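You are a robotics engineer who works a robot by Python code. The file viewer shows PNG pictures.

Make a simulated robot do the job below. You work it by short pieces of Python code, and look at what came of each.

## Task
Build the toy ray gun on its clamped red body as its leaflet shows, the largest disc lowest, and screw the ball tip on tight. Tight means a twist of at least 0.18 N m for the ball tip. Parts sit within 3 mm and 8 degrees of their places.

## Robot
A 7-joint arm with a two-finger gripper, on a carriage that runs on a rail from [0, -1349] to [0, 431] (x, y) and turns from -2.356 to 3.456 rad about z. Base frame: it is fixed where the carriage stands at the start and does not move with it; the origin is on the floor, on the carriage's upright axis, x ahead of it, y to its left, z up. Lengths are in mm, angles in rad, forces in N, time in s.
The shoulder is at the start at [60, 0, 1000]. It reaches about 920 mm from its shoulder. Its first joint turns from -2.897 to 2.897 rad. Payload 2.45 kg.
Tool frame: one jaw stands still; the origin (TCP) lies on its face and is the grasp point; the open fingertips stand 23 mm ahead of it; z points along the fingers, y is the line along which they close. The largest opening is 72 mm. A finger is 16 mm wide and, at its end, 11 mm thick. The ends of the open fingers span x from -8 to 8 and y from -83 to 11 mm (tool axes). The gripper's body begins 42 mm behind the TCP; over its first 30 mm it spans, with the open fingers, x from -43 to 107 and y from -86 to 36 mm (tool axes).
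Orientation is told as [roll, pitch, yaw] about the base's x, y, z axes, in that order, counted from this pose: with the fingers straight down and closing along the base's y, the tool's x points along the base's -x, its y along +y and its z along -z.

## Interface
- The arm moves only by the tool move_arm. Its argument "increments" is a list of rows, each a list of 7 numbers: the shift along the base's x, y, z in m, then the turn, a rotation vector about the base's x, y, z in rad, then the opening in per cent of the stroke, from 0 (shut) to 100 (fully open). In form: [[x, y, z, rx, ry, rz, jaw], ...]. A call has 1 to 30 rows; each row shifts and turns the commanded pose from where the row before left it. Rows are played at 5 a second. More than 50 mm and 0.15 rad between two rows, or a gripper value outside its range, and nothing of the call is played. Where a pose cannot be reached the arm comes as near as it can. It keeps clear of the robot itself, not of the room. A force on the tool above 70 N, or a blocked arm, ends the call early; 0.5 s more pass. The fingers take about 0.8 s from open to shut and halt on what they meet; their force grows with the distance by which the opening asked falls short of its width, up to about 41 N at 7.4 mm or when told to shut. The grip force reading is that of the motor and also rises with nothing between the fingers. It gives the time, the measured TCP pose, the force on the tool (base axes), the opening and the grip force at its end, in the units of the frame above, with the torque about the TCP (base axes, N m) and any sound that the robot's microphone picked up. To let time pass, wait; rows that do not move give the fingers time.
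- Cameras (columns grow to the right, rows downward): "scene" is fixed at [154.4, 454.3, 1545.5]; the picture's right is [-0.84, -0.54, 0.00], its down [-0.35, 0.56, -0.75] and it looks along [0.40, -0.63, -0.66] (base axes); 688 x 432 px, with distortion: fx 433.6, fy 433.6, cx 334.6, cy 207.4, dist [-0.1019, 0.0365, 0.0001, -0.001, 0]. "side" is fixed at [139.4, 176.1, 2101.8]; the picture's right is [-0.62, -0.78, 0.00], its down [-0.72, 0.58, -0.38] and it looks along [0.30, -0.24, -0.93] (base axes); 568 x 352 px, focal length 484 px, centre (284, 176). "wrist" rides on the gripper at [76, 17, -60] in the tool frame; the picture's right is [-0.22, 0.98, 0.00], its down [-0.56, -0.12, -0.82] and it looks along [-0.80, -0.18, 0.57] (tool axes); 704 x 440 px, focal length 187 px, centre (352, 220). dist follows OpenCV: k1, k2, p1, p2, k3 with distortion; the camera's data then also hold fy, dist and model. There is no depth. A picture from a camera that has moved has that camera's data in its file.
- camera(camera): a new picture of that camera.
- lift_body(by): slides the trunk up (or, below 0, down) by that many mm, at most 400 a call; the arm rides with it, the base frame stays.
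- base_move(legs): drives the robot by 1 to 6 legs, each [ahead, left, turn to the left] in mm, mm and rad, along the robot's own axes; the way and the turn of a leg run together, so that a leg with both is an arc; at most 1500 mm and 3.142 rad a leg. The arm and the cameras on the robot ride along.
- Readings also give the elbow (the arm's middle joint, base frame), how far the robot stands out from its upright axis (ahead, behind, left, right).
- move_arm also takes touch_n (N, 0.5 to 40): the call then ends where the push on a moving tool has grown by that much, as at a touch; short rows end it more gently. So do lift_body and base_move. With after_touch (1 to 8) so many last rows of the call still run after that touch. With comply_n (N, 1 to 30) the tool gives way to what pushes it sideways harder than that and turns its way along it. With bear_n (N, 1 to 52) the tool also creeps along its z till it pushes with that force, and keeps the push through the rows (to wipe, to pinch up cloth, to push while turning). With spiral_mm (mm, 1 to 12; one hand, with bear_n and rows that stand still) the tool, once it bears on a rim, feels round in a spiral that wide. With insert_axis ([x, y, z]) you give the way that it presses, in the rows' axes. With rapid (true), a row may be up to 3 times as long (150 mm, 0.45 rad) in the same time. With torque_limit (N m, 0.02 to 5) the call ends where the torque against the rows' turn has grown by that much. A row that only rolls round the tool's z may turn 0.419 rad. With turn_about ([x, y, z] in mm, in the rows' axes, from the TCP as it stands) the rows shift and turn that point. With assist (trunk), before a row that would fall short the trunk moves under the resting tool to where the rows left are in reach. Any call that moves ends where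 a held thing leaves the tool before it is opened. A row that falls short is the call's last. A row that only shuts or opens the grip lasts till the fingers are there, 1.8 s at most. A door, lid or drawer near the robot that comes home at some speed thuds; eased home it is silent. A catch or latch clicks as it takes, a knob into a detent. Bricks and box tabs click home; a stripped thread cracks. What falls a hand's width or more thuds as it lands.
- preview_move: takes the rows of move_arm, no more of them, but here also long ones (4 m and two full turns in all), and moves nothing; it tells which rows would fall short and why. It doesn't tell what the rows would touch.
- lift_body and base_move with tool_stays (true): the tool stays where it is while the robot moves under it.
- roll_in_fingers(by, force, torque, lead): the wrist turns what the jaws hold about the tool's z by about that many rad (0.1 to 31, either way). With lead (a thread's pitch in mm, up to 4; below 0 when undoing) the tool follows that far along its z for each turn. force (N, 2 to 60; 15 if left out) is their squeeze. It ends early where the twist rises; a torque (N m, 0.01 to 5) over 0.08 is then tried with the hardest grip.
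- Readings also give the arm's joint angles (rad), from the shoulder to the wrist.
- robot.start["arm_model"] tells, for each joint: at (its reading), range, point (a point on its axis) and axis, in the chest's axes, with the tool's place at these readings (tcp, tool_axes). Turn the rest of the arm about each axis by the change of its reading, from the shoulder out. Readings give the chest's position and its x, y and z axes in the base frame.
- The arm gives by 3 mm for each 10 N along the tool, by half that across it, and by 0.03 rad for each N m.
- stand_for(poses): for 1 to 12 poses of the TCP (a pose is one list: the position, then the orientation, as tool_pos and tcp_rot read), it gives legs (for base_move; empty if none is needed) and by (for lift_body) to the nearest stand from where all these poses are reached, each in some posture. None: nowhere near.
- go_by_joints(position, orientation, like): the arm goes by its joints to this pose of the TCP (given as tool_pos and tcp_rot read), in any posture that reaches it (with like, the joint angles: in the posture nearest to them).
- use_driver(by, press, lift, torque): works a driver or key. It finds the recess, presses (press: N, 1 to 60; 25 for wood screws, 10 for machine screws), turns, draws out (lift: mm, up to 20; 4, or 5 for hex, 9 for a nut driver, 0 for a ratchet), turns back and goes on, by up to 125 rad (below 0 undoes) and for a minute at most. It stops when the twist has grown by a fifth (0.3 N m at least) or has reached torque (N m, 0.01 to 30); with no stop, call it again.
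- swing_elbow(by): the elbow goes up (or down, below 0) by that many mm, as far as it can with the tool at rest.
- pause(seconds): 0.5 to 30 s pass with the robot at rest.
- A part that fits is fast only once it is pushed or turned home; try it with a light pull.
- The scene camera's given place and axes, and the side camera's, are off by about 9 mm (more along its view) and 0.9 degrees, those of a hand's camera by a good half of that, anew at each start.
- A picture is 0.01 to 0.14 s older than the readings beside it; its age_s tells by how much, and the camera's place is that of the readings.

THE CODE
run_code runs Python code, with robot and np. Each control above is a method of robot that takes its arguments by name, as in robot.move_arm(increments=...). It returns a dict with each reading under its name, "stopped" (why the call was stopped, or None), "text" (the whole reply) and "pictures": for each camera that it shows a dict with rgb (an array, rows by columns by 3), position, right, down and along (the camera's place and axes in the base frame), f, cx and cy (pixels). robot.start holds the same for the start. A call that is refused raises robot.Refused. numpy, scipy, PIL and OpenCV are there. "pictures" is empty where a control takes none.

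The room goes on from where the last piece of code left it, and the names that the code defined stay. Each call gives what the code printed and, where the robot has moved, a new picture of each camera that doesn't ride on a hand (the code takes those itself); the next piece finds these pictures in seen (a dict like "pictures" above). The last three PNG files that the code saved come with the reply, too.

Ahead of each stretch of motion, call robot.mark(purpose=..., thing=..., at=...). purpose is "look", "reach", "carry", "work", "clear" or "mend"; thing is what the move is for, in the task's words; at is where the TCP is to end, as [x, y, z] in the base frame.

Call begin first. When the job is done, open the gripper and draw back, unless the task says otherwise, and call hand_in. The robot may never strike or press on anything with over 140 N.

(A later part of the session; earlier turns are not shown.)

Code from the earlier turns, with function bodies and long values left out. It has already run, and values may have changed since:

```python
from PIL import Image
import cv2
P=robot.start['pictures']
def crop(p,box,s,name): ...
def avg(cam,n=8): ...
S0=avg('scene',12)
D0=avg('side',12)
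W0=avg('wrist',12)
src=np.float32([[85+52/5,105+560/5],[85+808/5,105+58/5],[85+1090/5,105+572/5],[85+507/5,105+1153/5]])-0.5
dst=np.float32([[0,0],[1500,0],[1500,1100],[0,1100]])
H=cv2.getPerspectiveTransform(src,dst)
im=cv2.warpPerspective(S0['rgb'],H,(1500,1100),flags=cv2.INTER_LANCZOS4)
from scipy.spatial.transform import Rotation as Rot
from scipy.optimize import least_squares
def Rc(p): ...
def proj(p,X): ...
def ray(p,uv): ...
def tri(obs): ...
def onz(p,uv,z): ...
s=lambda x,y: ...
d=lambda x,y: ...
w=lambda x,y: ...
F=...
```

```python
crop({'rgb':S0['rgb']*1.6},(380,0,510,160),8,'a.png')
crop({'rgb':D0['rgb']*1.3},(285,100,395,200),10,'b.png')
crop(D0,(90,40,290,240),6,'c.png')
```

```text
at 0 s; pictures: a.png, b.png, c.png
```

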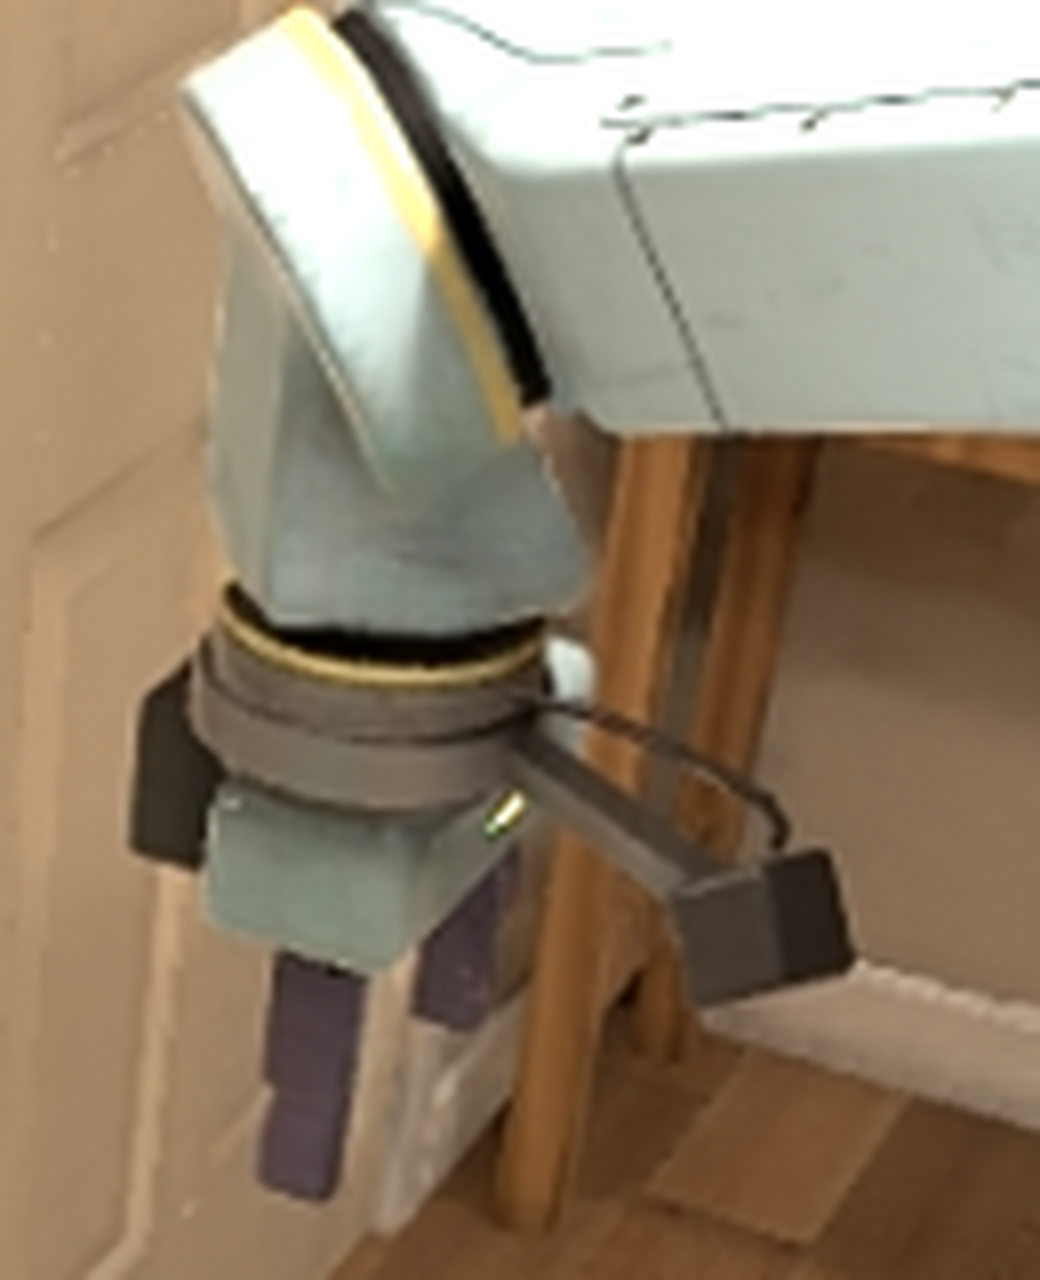

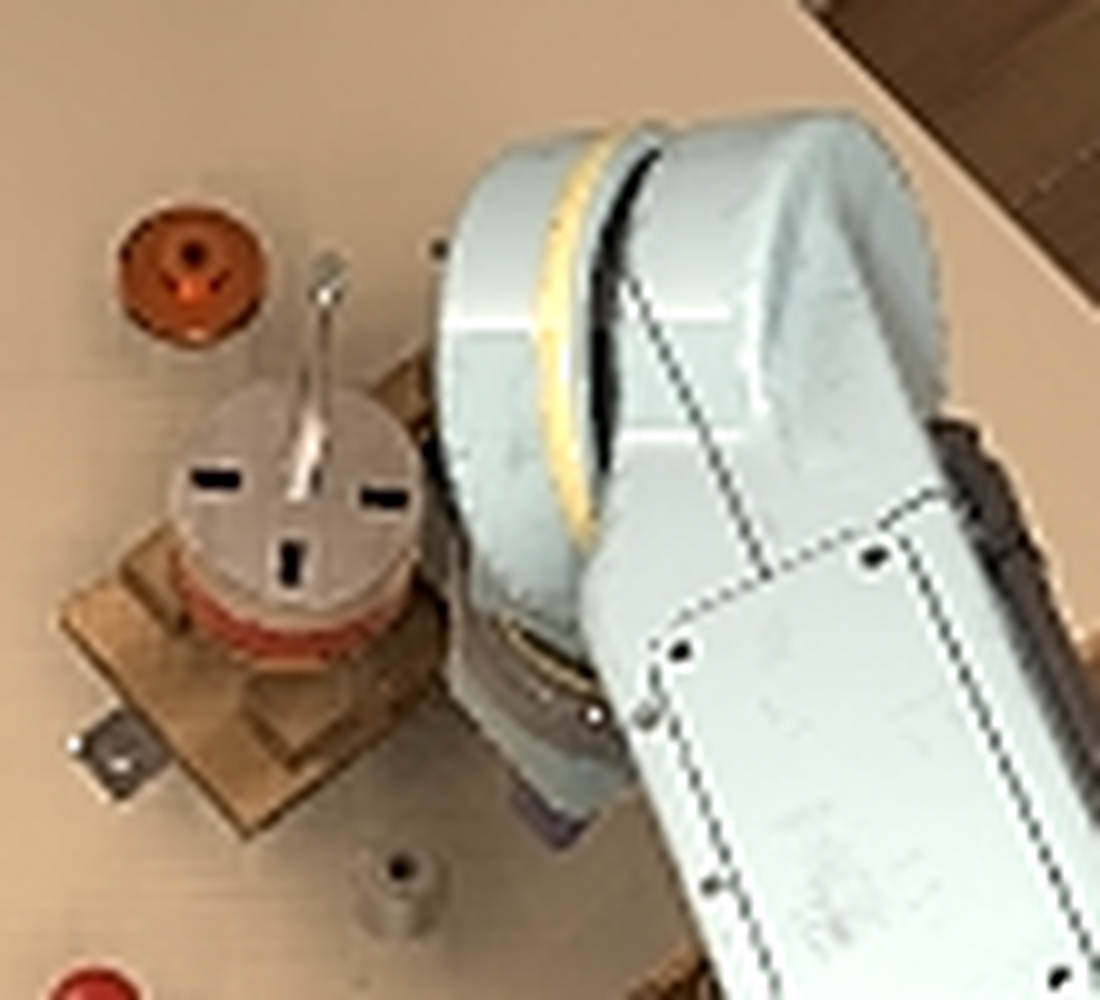

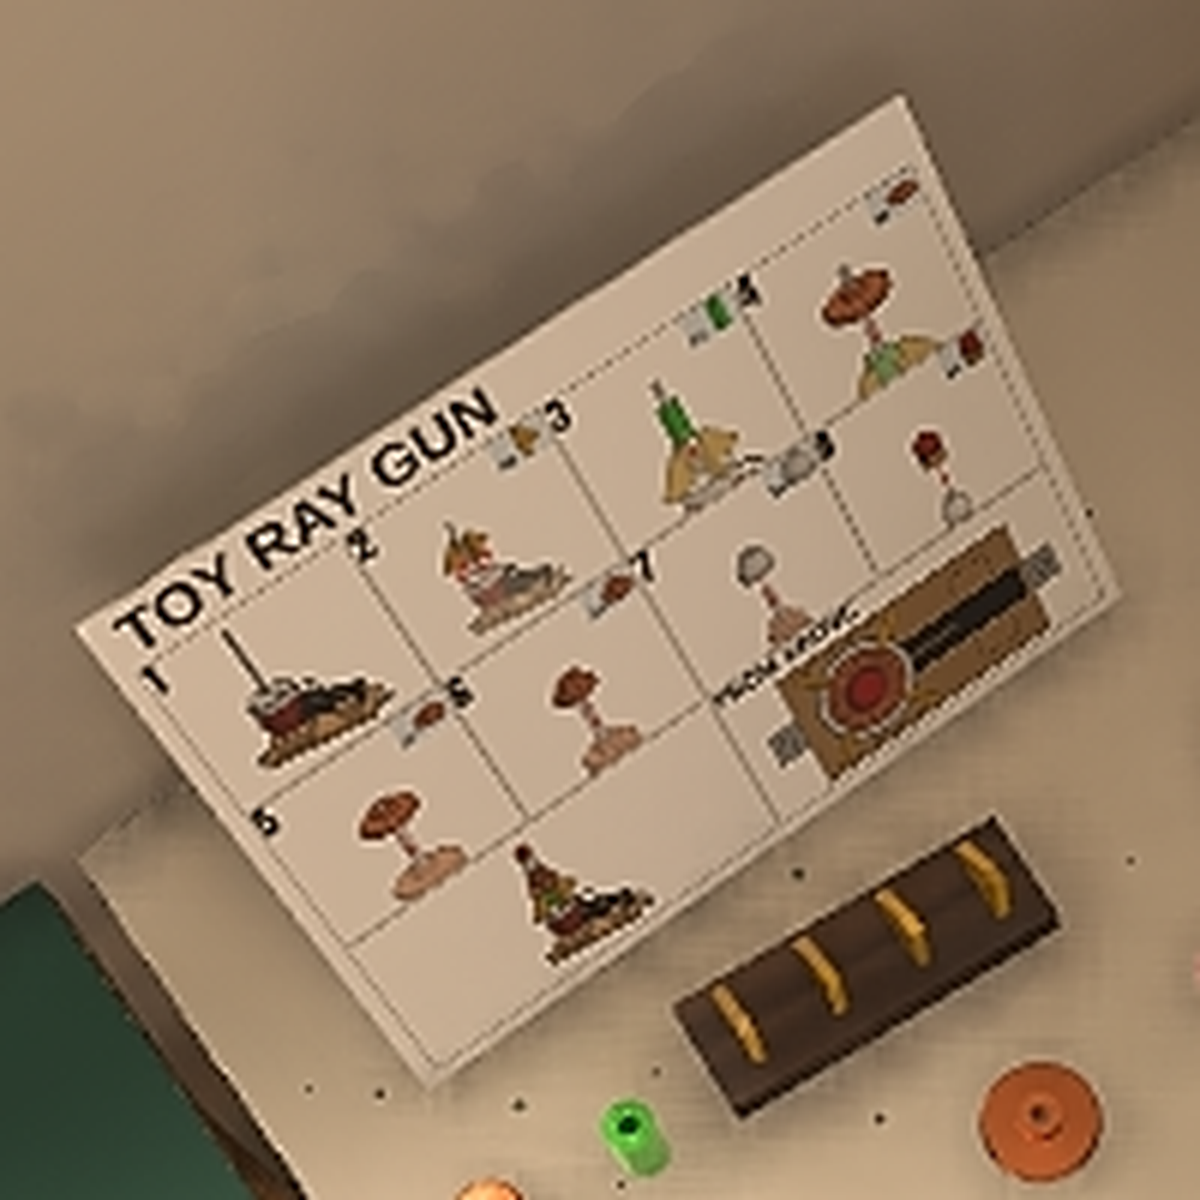

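```python
s2=lambda x,y:(85+x/5,105+y/5); d2=lambda x,y:(90+x/6,40+y/6); w2=lambda x,y:(x/2,y/2)
F['Ltl']=(s2(52,560),d2(74,624),w2(1069,519))
F['Ltr']=(s2(808,58),d2(901,93),None)
F['Lbr']=(s2(1090,572),d2(1122,594),None)
F['Lbl']=(s2(507,1153),d2(431,1088),w(1256,477))
F['T1']=((445.5,194),(412.5,149.5),w2(386,190))
F['T2']=(s(632,15),(313.5,45.5),w2(591,442))
F['T3']=(s2(60,1045),d2(78,864),None)
s3=lambda x,y:(230+x/14,245+y/14); w3=lambda x,y:(390+x/14,105+y/14)
FF={'f1b':(s3(995,330),d(752,650),w3(284,380)),'f1t':(s3(980,140),None,w3(338,530)),'f1t2':(s3(950,120),None,w3(332,580)),'f1o':(s3(815,190),d(703,563),w3(272,615)),
'f2b':(s3(812,502),d(657,703),w3(558,353)),'f2t':(s3(788,308),None,w3(622,505)),'f2t2':(s3(760,285),None,w3(608,560)),'f2o':(s3(620,355),d(610,620),w3(525,582)),
'f3b':(s3(617,683),d(560,760),w3(833,320)),'f3t':(s3(588,485),None,w3(917,472)),'f3t2':(s3(555,460),None,w3(897,525)),'f3o':(s3(425,530),d(512,675),w3(785,560)),
'f4b':(s3(405,866),d(467,818),w3(1118,290)),'f4t':(s3(367,682),None,w3(1212,440)),'f4t2':(s3(340,652),None,w3(1192,490)),'f4o':(s3(222,712),d(418,733),w3(1060,535))}
def adj(p,x):
    q=dict(p); R=Rot.from_rotvec(x[3:6]).as_matrix()@Rc(p)
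    q['position']=p['position']+x[:3]; q['right'],q['down'],q['along']=R.T; return q
keys=[k for k in F if k not in('r1','r2','r3','rod')]
X0=np.array([tri([(p,uv) for p,uv in zip((S0,D0,W0),F[k]) if uv is not None]) for k in keys])
def res(x):
    cams=[adj(p,x[6*i:6*i+6]) for i,p in enumerate((S0,D0,W0))]
    X=x[19:].reshape(-1,3); r=[]
    for k,Xk in zip(keys,X):
        for c,uv in zip(cams,F[k]):
            if uv is not None: r+=list((proj(c,Xk)[0]-uv)/(0.7 if k[0] in 'LT' else 0.25))
        if k[0] in 'kT': r.append((Xk[2]-x[18])/0.5)
    for i,(a,b) in enumerate(((6,.01),(6,.01),(3,.005))):
        r+=list(x[6*i:6*i+3]/a)+list(x[6*i+3:6*i+6]/b)
    return np.array(r)
sol=least_squares(res,np.r_[np.zeros(18),766,X0.ravel()],loss='soft_l1',x_scale='jac')
x=sol.x; print(x[:18].reshape(3,6).round(4),x[18],sol.cost)
C0=[adj(p,x[6*i:6*i+6]) for i,p in enumerate((S0,D0,W0))]
for k,v in {**F,**FF}.items():
    o=[(p,uv) for p,uv in zip(C0,v) if uv is not None]
    X=tri(o); print(k,X.round(1),[np.round(proj(p,X)[0]-uv,1).tolist() for p,uv in o])
```

```text
[[-3.1197e+00 -3.8080e-01  3.1522e+00  6.8000e-03 -2.5000e-03 -9.0000e-04]
 [-7.2380e-01  3.7465e+00 -2.8131e+00  6.0000e-03 -8.0000e-04  3.5000e-03]
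 [ 9.1110e-01 -7.1970e-01 -6.1000e-02  2.0000e-04  1.5000e-03 -1.7000e-03]] 760.2624628808367 10.195473130971452
big [482.8  -7.5 777.6] [[0.0, 0.0], [0.0, -0.0], [0.0, 0.0]]
green [588.  148.7 808.8] [[0.2, -0.0], [-0.1, 0.1], [-0.2, 0.2]]
small [605.9 224.7 777.8] [[-0.1, -0.0], [0.1, 0.1], [-0.0, 0.0]]
cone [ 462.6 -220.   782.4] [[-0.1, 0.0], [0.2, -0.0], [0.1, -0.0]]
mid [ 657.9 -300.3  779. ] [[0.0, 0.0], [-0.0, -0.0]]
slotA [ 530.9 -228.7  865.8] [[-0.1, -0.0], [-0.0, 0.1], [-0.1, 0.1]]
slotB [ 531.  -262.6  864.6] [[0.1, -0.0], [-0.2, -0.0], [-0.1, -0.1]]
slotC [ 565.2 -229.   864.7] [[-0.0, 0.1], [0.2, -0.1], [0.2, 0.0]]
rod [ 547.3 -245.4  998.3] [[0.1, 0.1], [-0.1, -0.1], [-0.0, 0.1]]
k1 [532.5  51.3 760.8] [[-0.0, 0.0], [0.0, -0.0], [0.0, -0.0]]
k2 [ 563.  -124.3  760.2] [[0.1, -0.1], [-0.1, -0.0], [-0.0, -0.1]]
k3 [658.9   8.4 760.4] [[-0.2, 0.0], [0.2, -0.1], [0.1, -0.0]]
k4 [503.2 175.9 760.2] [[0.1, -0.0], [-0.1, -0.0], [-0.0, 0.0]]
k5 [645.3 182.6 759.6] [[-0.2, -0.1], [0.1, 0.0], [0.0, -0.1]]
k6 [559.7 168.2 759.9] [[-0.0, 0.0], [0.0, -0.1], [0.1, -0.0]]
k7 [ 447.8 -344.1  760.4] [[-0.0, -0.0], [-0.0, -0.0]]
k8 [527.1 184.6 760.7] [[0.2, 0.0], [-0.1, -0.1], [0.0, -0.1]]
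b1 [ 501.7 -194.7  772.7] [[-0.0, -0.1], [-0.1, 0.1], [-0.1, 0.0]]
b2 [ 591.3 -195.4  772.8] [[0.0, 0.1], [0.1, -0.0], [0.1, 0.1]]
r1 [554.8 -76.2 778.5] [[0.3, 0.3], [0.0, -0.5], [0.4, -0.2]]
r2 [571.4 103.5 782.4] [[0.3, -0.0], [-0.3, -0.4], [0.3, -0.6]]
r3 [632.8  98.4 779.9] [[-0.1, -0.0], [0.1, 0.0]]
Ltl [ 828.9  212.8 1026.3] [[-0.3, -0.2], [0.1, 0.4], [-0.3, 0.1]]
Ltr [ 830.2 -209.7 1025.3] [[-0.1, -0.0], [0.1, 0.0]]
Lbr [ 681.8 -212.4  757.1] [[-0.1, -0.0], [0.1, 0.1]]
Lbl [676.4 211.8 765.6] [[-0.2, -0.4], [-0.1, 0.1], [-0.0, -0.3]]
T1 [ 396.1 -513.9  759.3] [[0.2, 0.1], [-0.1, -0.0], [0.2, 0.3]]
T2 [ 883.6 -518.1  760.8] [[0.8, -0.1], [-1.6, -0.0], [-0.7, -0.1]]
T3 [881.3 285.6 766.9] [[0.0, -0.0], [-0.0, -0.0]]
f1b [571.1 -54.  781.5] [[0.3, 0.2], [-0.1, -0.3], [0.2, -0.0]]
f1t [570.8 -53.9 827.9] [[0.2, 0.3], [-0.0, 0.4]]
f1t2 [578.  -54.7 828.9] [[-0.1, -0.1], [0.0, -0.1]]
f1o [610.6 -57.7 790.8] [[0.1, -0.3], [-0.4, 0.3], [-0.3, -0.1]]
f2b [575.9  -8.9 781.8] [[-0.1, -0.1], [0.0, 0.0], [-0.0, -0.1]]
f2t [575.9  -9.6 827.8] [[0.1, 0.2], [-0.0, 0.2]]
f2t2 [583.3 -10.9 828.9] [[-0.2, -0.3], [0.0, -0.4]]
f2o [615.3 -12.6 789.4] [[0.5, -0.1], [-0.5, 0.2], [-0.3, 0.2]]
f3b [580.6  36.4 780.9] [[-0.3, -0.0], [0.2, 0.0], [0.1, -0.0]]
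f3t [579.8  35.2 828.4] [[0.2, 0.2], [-0.0, 0.3]]
f3t2 [587.8  33.9 828.6] [[-0.1, -0.1], [0.0, -0.1]]
f3o [620.2  32.7 789.3] [[0.1, -0.3], [-0.3, 0.2], [-0.2, -0.1]]
f4b [584.7  81.3 782. ] [[0.3, 0.0], [-0.2, -0.1], [0.0, -0.1]]
f4t [585.8  80.6 825.8] [[0.1, 0.2], [-0.0, 0.2]]
f4t2 [592.4  79.1 827.5] [[-0.0, -0.0], [0.0, -0.1]]
f4o [622.8  78.1 791.8] [[0.1, -0.6], [-0.4, 0.3], [-0.2, -0.3]]
at 0 s; pictures: none, as the robot has not moved
```

```python
from PIL import ImageDraw
R0=np.diag([-1.,1,-1])
def Rt(rpy): return Rot.from_euler('xyz',rpy).as_matrix()@R0
T0=(np.array(robot.start['tool_pos']),Rt(robot.start['tcp_rot']))
def onplane(p,uv,T,ax,val):
    o=T[1].T@(p['position']-T[0]); dd=T[1].T@ray(p,uv); return o+dd*(val-o[ax])/dd[ax]
g=lambda x,y:(380+x/8,y/8)
S=C0[0]
print('tip',onplane(S,g(258,1185),T0,1,11).round(1),onplane(S,g(330,1205),T0,1,11).round(1))
for uv in [(205,920),(385,975),(410,850),(220,795)]: print('body y36',onplane(S,g(*uv),T0,1,36).round(1),onplane(S,g(*uv),T0,2,-42).round(1))
for uv in [(130,848),(195,868),(143,705),(190,660)]: print('black',onplane(S,g(*uv),T0,0,-43).round(1),onplane(S,g(*uv),T0,2,-42).round(1))
for uv in [(700,1008),(785,990),(855,965),(828,848),(760,862),(675,895)]: print('cam',onplane(S,g(*uv),T0,1,36).round(1),onplane(S,g(*uv),T0,0,107).round(1))
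Wc=C0[2]
for uv in [(270,600),(860,566),(915,600),(90,850),(1005,875),(500,585)]: print('w',onplane(Wc,w2(*uv),T0,2,-42).round(1),onplane(Wc,w2(*uv),T0,0,22).round(1))
def boxl(x0,x1,y0,y1,z0,z1):
    c=np.array([[x,y,z] for x in(x0,x1) for y in(y0,y1) for z in(z0,z1)],float)
    return [c[[i,j]] for i in range(8) for j in range(i+1,8) if bin(i^j).count('1')==1]
def circ(c,r,n=48):
    a=np.linspace(0,2*np.pi,n+1); return np.array(c,float)+np.c_[r*np.cos(a),r*np.sin(a),0*a]
def over(p,box,sc,lines,name,gain=1.3,col=(0,255,255),rot=False):
    im=Image.fromarray(np.clip(p['rgb']*float(gain),0,255).astype(np.uint8)).crop(box); im=im.resize((int(im.width*sc),int(im.height*sc)),Image.BICUBIC)
    dr=ImageDraw.Draw(im)
    for L in lines:
        uv=(proj(p,L)-box[:2])*sc; dr.line([tuple(q) for q in uv],fill=col,width=1)
    if name: im.save(name)
    return im
tl=lambda T,Ls:[L@T[1].T+T[0] for L in Ls]
M=boxl(-8,8,0,11,-42,23)+boxl(-22,22,-86,30,-80,-42)+[circ((0,0,-80),40),circ((0,0,-95),40),circ((0,0,-111.6),40)]
over(S,(380,50,510,160),10,tl(T0,M),'a.png',1.7)
```

```text
tip [-2.  11.  22.8] [14.8 11.  21.9]
body y36 [-10.8  36.  -51.1] [-17.   20.9 -42. ]
body y36 [ 27.8  36.  -50.9] [ 22.8  21.2 -42. ]
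body y36 [ 29.1  36.  -78.4] [  6.8 -29.8 -42. ]
body y36 [-10.5  36.  -78.6] [-37.5 -30.2 -42. ]
black [-43.    2.6 -42.5] [-43.4   1.8 -42. ]
black [-43.  -33.9 -21. ] [-28.1   2.2 -42. ]
black [-43.    2.7 -75.2] [-70.6 -60.2 -42. ]
black [-43.  -19.4 -76.4] [-71.6 -87.  -42. ]
cam [ 89.3  36.  -63.6] [ 107.   112.1 -107.7]
cam [103.9  36.  -72.2] [107.   51.1 -80.7]
cam [115.1  36.  -81.1] [107.   -7.1 -57.4]
cam [ 105.6   36.  -101.7] [ 107.    42.8 -105.2]
cam [ 94.3  36.  -95.5] [ 107.    92.5 -125.1]
cam [ 80.4  36.  -84.5] [ 107.   143.1 -142.6]
w [ 10.8 -94.5 -42. ] [ 22.  -75.  -45.2]
w [  8.8  29.1 -42. ] [ 22.   26.8 -45.7]
w [-20.   43.7 -42. ] [ 22.   32.2 -50.1]
w [135.6 127.2 -42. ] [ 22.  -79.2 -76.7]
w [154.7  -5.1 -42. ] [ 22.   32.6 -72.8]
w [ 11.  -36.9 -42. ] [ 22.  -27.6 -45.1]
at 0 s; pictures: a.png
```

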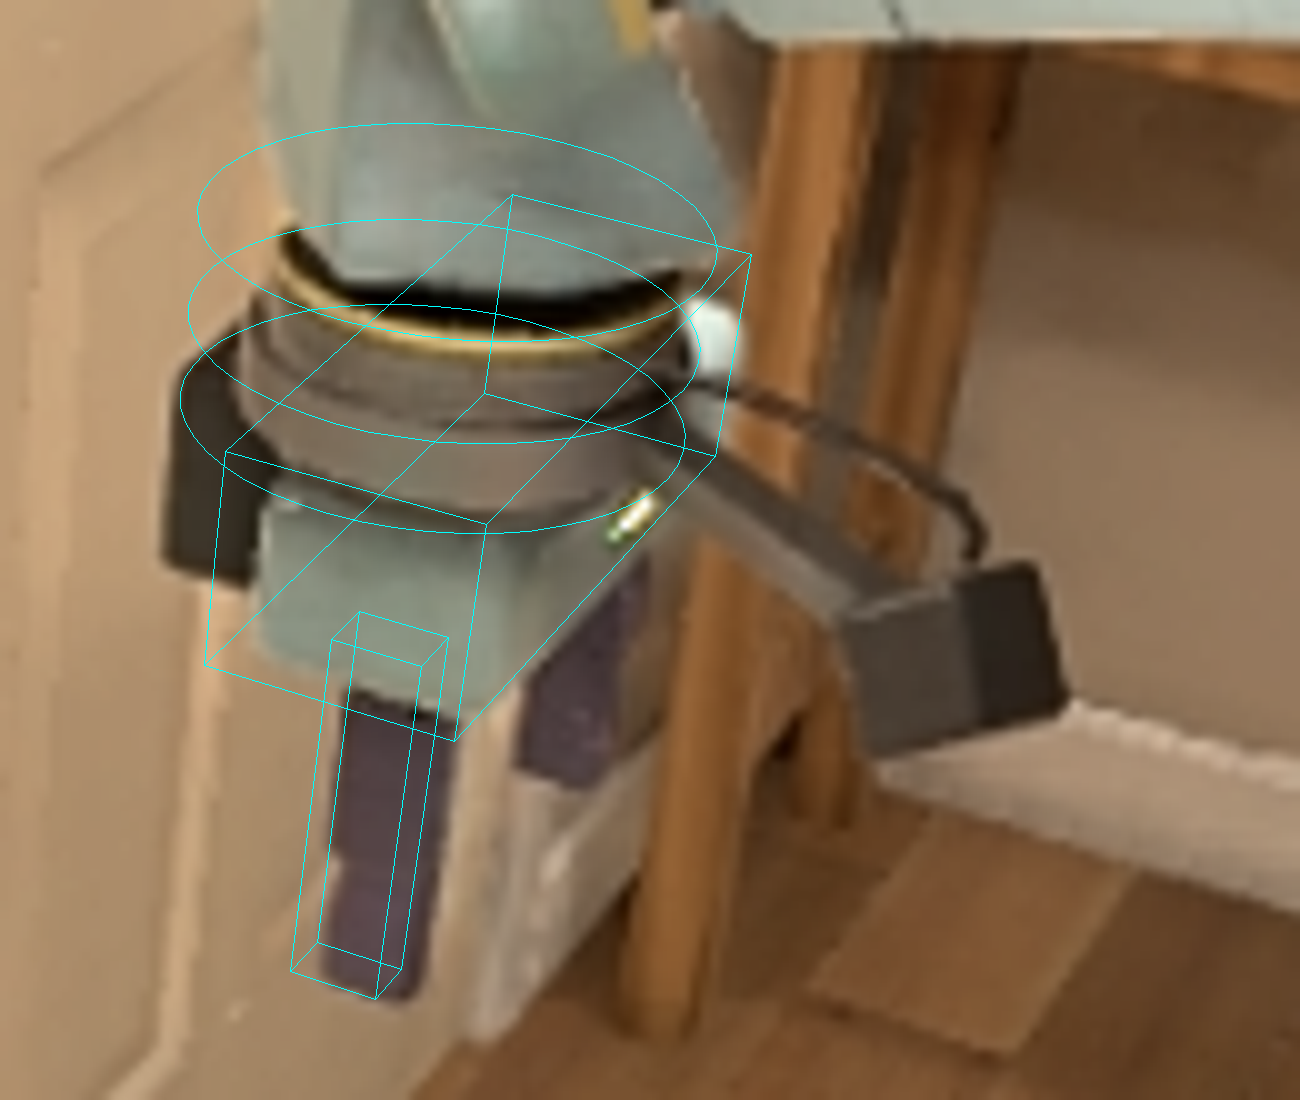

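```python
def pose(pos,pitch,yaw,roll=0): return (np.array(pos,float),Rt([np.radians(roll),np.radians(pitch),np.radians(yaw)]))
def rows_from(Ts,jaws):
    out=[]
    for a,b,j in zip(Ts[:-1],Ts[1:],jaws):
        out.append([float(v) for v in np.r_[(b[0]-a[0])/1000,Rot.from_matrix(b[1]@a[1].T).as_rotvec(),j]])
    return out
rod=np.array([548.,-245.7])
for psi in (45,-45,135,-135):
    u=np.array([np.cos(np.radians(psi)),np.sin(np.radians(psi))])
    Ts=[T0,pose([587,-53,900],15,-6),pose([587,-53,830],15,-6),pose([587,-53,900],15,-6),pose([570,-130,1030],15,psi/2),pose([*(rod+30*u),1030],15,psi),pose([*(rod+30*u),915],15,psi)]
    r=robot.preview_move(increments=rows_from(Ts,[50]*9)); print(psi,r['text'])
print(r.keys())
# gripper model with the scene camera shifted onto the fingertip
Sg=dict(S); Sg['position']=S['position']+T0[1]@np.array([-6.4,0,0.5])
cam_c=np.array([76,17,-60.]); Rw=T0[1].T@Rc(W0)
M=boxl(-8,8,0,11,-42,23)+boxl(-20,20,-80,32,-79,-45)+[circ((0,0,-79),36),circ((0,0,-92),36),circ((0,0,-104),34)]+boxl(-43,-20,-18,18,-83,-50)+[L@Rw.T+cam_c for L in boxl(-14,14,-12,12,5,29)]
over(Sg,(380,50,510,160),10,tl(T0,M),'a.png',1.7)
for uv in [(650,490),(835,615),(690,425),(900,585)]:
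    print([onplane(Sg,(380+uv[0]/10,50+uv[1]/10),T0,1,y).round(0) for y in (0,12,24)])
```

```text
45 every row is in reach
-45 every row is in reach
135 every row is in reach
-135 every row is in reach
dict_keys(['stopped', 'text', 'every row is in reach', 'pictures'])
[array([ 31.,  -0., -77.]), array([ 35.,  12., -83.]), array([ 38.,  24., -89.])]
[array([ 64.,  -0., -65.]), array([ 67.,  12., -71.]), array([ 70.,  24., -78.])]
[array([ 36.,   0., -89.]), array([ 39.,  12., -95.]), array([  43.,   24., -101.])]
[array([ 73.,   0., -73.]), array([ 75.,  12., -79.]), array([ 78.,  24., -85.])]
at 0 s; pictures: scene, side, a.png
```

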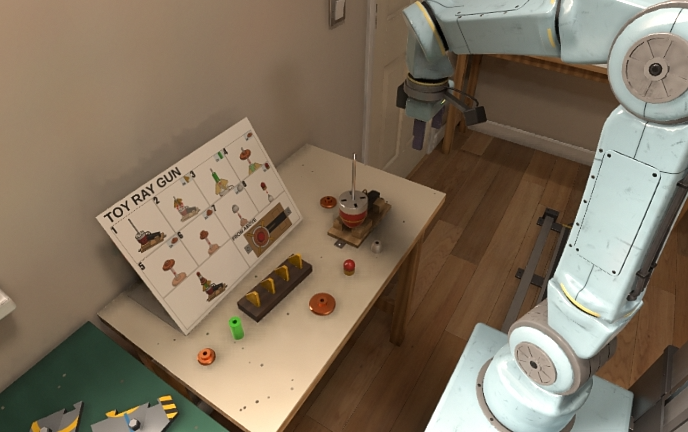

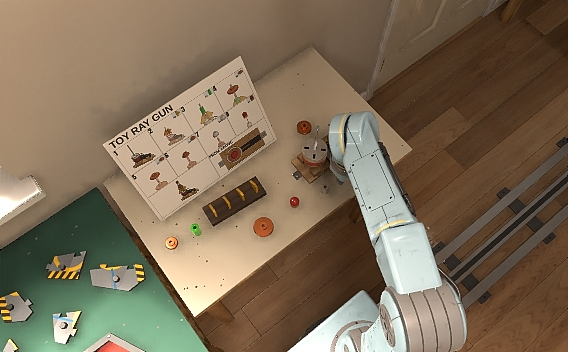

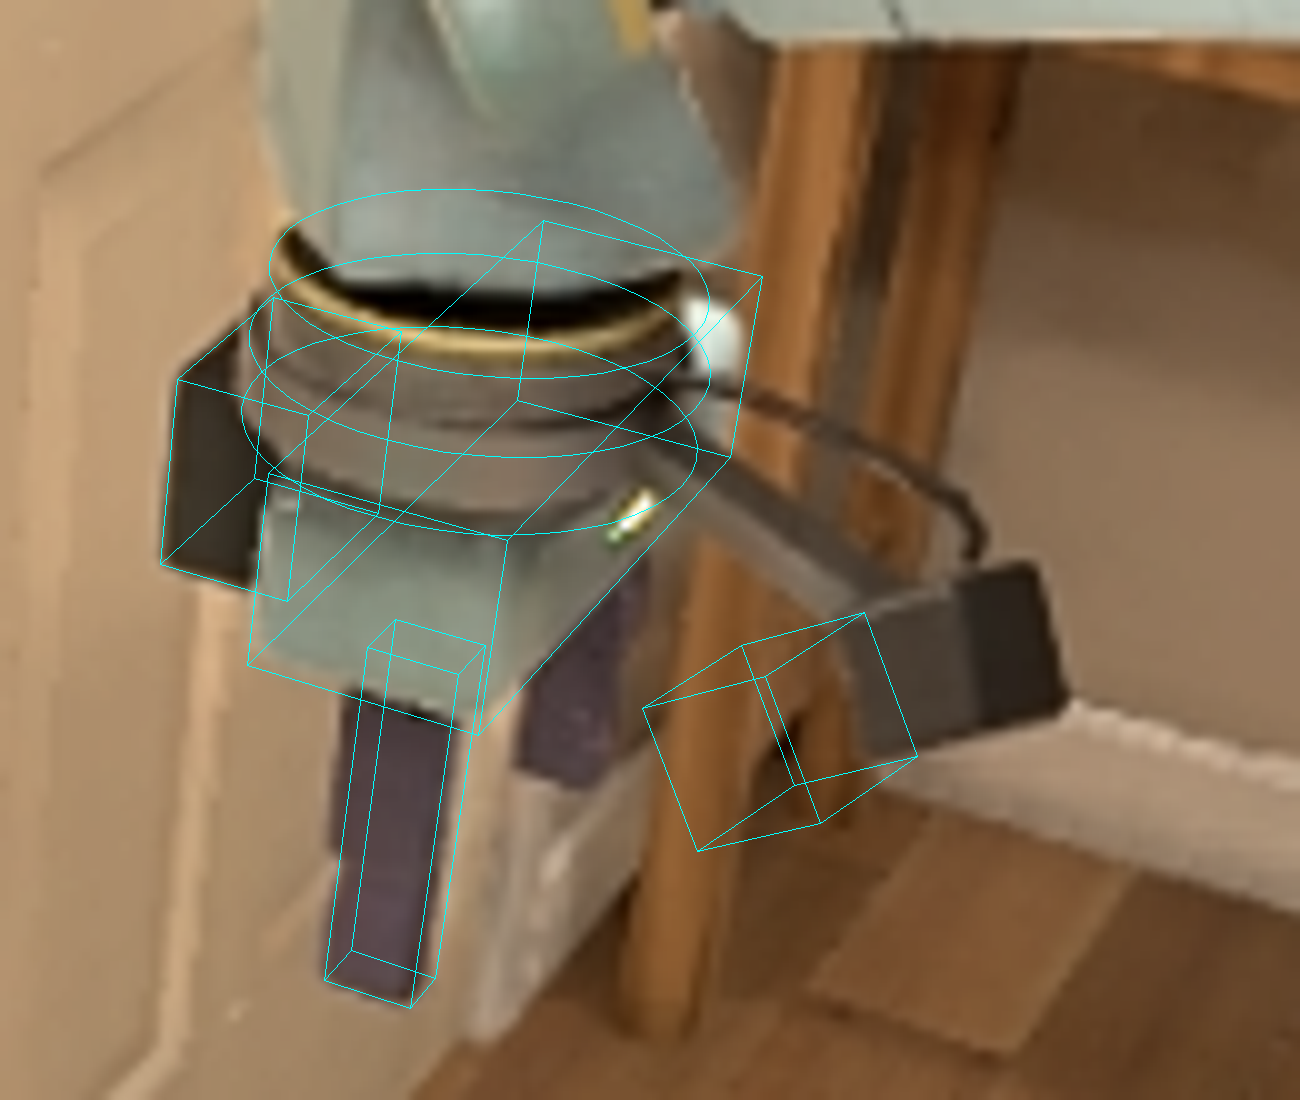

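```python
from scipy.spatial.transform import Slerp
from scipy.ndimage import gaussian_filter1d
last=robot.start; JAW=100.; YAW=0.
def cur(): return (np.array(last['tool_pos'],float),Rt(last['tcp_rot']))
def cur6():
    r=np.degrees(last['tcp_rot']); y=r[2]+360*round((YAW-r[2])/360)
    return np.r_[last['tool_pos'],r[0],r[1],y]
def T6(v): return pose(v[:3],v[4],v[5],v[3])
def plan(wps,v=42,w=0.135,blend=0.35,ease=True):
    # waypoints: x,y,z,roll,pitch,yaw(deg),jaw
    Pn=np.array([np.r_[cur6(),JAW]]+[np.array(q,float) for q in wps])
    def cost(Q):
        Ts=[T6(q) for q in Q]
        return np.array([max(np.linalg.norm(b[0]-a[0])/v,Rot.from_matrix(b[1]@a[1].T).magnitude()/w,1e-6) for a,b in zip(Ts[:-1],Ts[1:])])
    t=np.r_[0,np.cumsum(cost(Pn))]; n=400; tt=np.linspace(0,t[-1],n)
    Q=np.array([np.interp(tt,t,Pn[:,i]) for i in range(7)]).T
    if len(wps)>1 and blend>0:
        E=np.r_[2*Q[0]-Q[:0:-1],Q,2*Q[-1]-Q[-2::-1]]
        Q=gaussian_filter1d(E,min(blend/t[-1]*n,60),axis=0)[n-1:2*n-1]
    t=np.r_[0,np.cumsum(cost(Q))]; L=t[-1]
    N=int(np.ceil(L+(1.0 if ease else 0))); sp=np.ones(N)
    if ease: sp[0]=sp[-1]=0.5
    ss=np.r_[0,np.cumsum(sp)]/sp.sum()*L
    Q=np.array([np.interp(ss,t,Q[:,i]) for i in range(7)]).T
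    return rows_from([T6(q) for q in Q],np.clip(Q[1:,6],0,100)),Q
def rep(r):
    print({k:(np.round(r[k],3).tolist() if r[k] is not None and not isinstance(r[k],str) else r[k]) for k in ('stopped','clock','tool_pos','tcp_rot','force','torque','finger_gap','grip_force','joint angles') if k in r})
    for l in r['text'].split('\n'):
        if l.split(':')[0] not in ('clock','tool_pos','tcp_rot','force','torque','finger_gap','grip_force','joint angles','elbow','trunk travel left (down, up)','robot x, y, heading','stands out','chest position','chest axes'): print('  >',l)
def mv(rows,**k):
    global last,JAW,YAW
    for i in range(0,len(rows),30):
        last=robot.move_arm(increments=rows[i:i+30],**k); JAW=rows[i:i+30][-1][6]; rep(last)
        if last['stopped']: break
    return last
def go(wps,v=42,w=0.135,blend=0.35,ease=True,extra=[],**k):
    global YAW
    rows,Q=plan(wps,v,w,blend,ease); rows=rows+extra
    pv=robot.preview_move(increments=rows[:30])
    if 'every row is in reach' not in pv['text']: raise RuntimeError(pv['text'])
    r=mv(rows,**k); YAW=Q[-1,5]; return r
V={}
def snap(name,n=8,fixed=True):
    p=avg('wrist',n); p['T']=cur(); p['gap']=last['finger_gap']; p['q']=last['joint angles']; V[name]=p
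    if fixed: p['scene']=avg('scene',2); p['side']=avg('side',2)
    return p
W0['T']=T0; V['w0']=W0; W0['scene']=S0; W0['side']=D0
robot.mark(purpose='reach',thing='first fin',at=[588,-50,830])
go([[575,-56,940,0,14,-5.5,40],[588,-50,895,0,15,-6,35]])
p=snap('w1'); crop(p,(0,0,704,440),2,'a.png')
```

```text
{'stopped': None, 'clock': 2.5, 'tool_pos': [588.6, -48.4, 898.1], 'tcp_rot': [0.005, 0.263, -0.102], 'force': [-0.5, -0.3, 0.6], 'torque': [0.02, -0.04, 0.02], 'finger_gap': 26.7, 'grip_force': 0.1, 'joint angles': [0.122, 0.777, 0.044, 1.531, -0.387, 1.293, -0.33]}
  > joints allow a turn about the tool's z of: [5.236, -3.142]
at 2 s; pictures: scene, side, a.png
```

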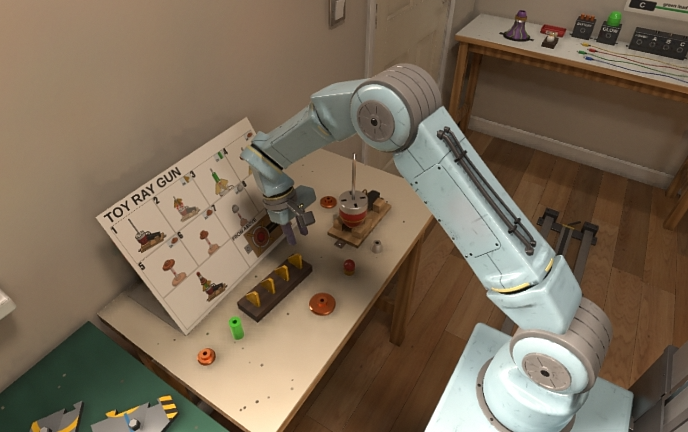

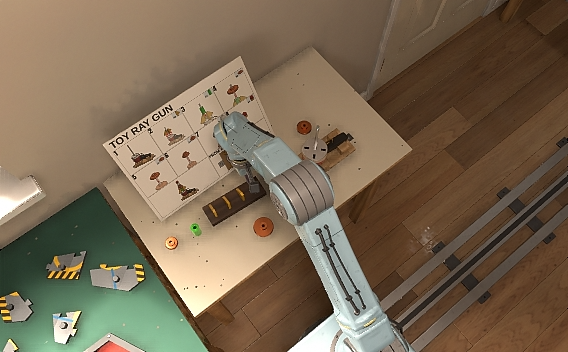

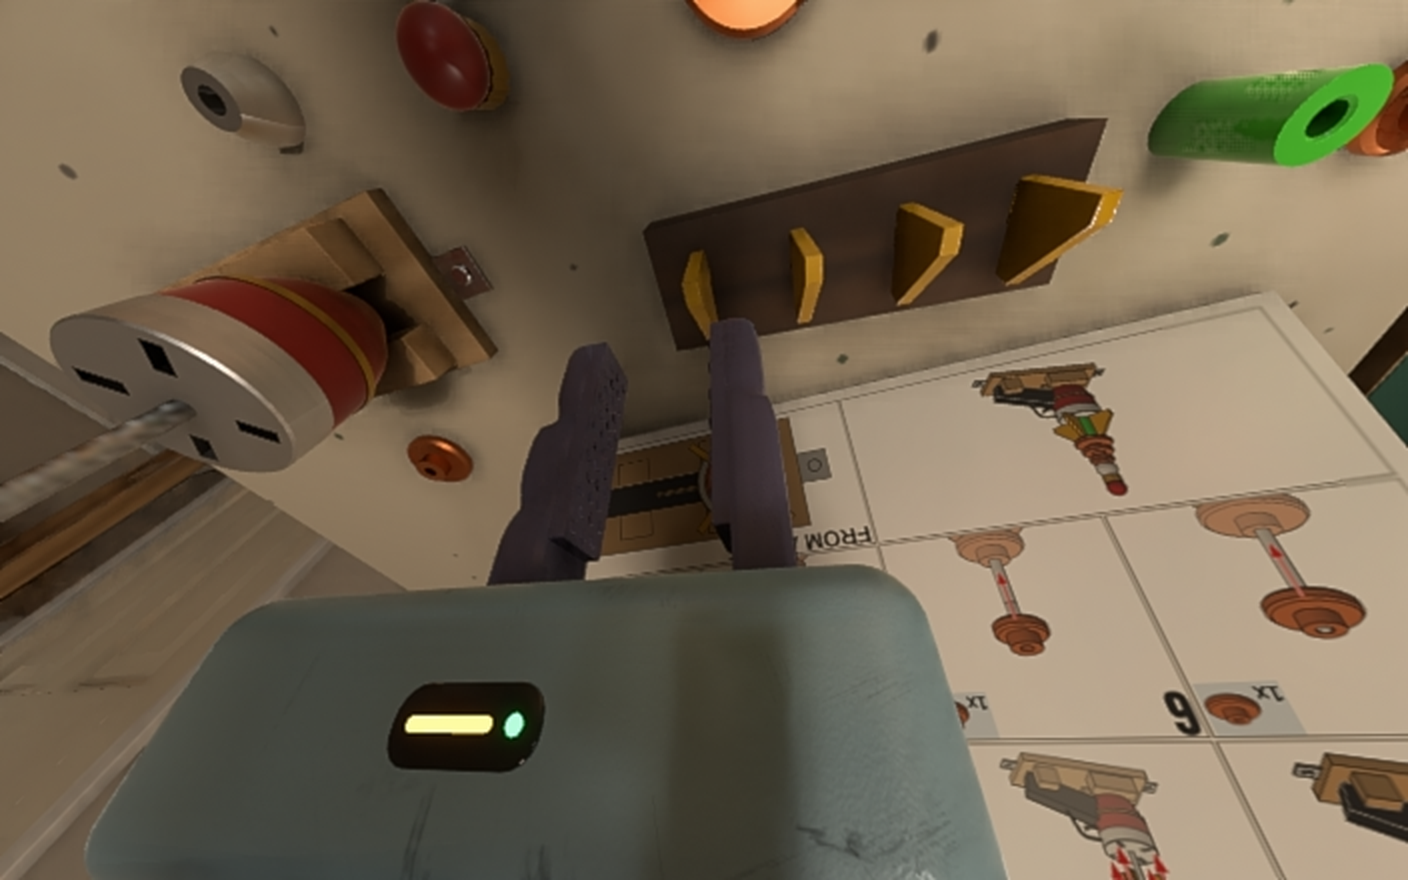

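```python
cam_t=T0[1].T@(W0['position']-T0[0]); cam_R=T0[1].T@Rc(W0); print(cam_t,cam_R.T.round(4))
def Tcam(p):
    R=Rc(p)@cam_R.T; return (p['position']-R@cam_t,R)
T=Tcam(p); print(T[0],Rot.from_matrix(T[1]@R0).as_euler('xyz'))
print(last['text'])
print(robot.camera(camera='wrist').keys())
crop({'rgb':p['rgb']*1.4},(0,0,300,260),5,'a.png')
crop({'rgb':p['rgb']*1.4},(304,0,704,200),4,'b.png')
im=Image.fromarray(np.clip(p['rgb']*1.4,0,255).astype(np.uint8)).crop((470,170,590,260)).resize((1200,900),Image.LANCZOS).rotate(180); im.save('c.png')
```

```text
[ 76.13956191  18.23951469 -60.49443955] [[-2.162e-01  9.764e-01 -1.000e-04]
 [-5.605e-01 -1.242e-01 -8.188e-01]
 [-7.994e-01 -1.769e-01  5.741e-01]]
[587.53620658 -49.6721367  897.41377125] [ 0.00353138  0.26153794 -0.10281281]
clock: 2.5
tool_pos: [588.6, -48.4, 898.1]
tcp_rot: [0.005, 0.263, -0.102]
force: [-0.5, -0.3, 0.6]
torque: [0.02, -0.04, 0.02]
finger_gap: 26.7
grip_force: 0.1
joint angles: [0.122, 0.777, 0.044, 1.531, -0.387, 1.293, -0.33]
elbow: [369.3, -37.0, 1261.2]
joints allow a turn about the tool's z of: [5.236, -3.142]
trunk travel left (down, up): [-483.0, 107.0]
robot x, y, heading: [-0.8, 0.5, -0.001]
stands out: [697.0, 228.0, 641.0, 1559.0]
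chest position: [-0.0, 0.9, 999.1]
chest axes: [[1.0, 0.0, 0.0], [0.0, 1.0, 0.0], [0.0, 0.0, 1.0]]
dict_keys(['stopped', 'text', 'taken', 'pictures'])
at 2 s; pictures: a.png, b.png, c.png
```

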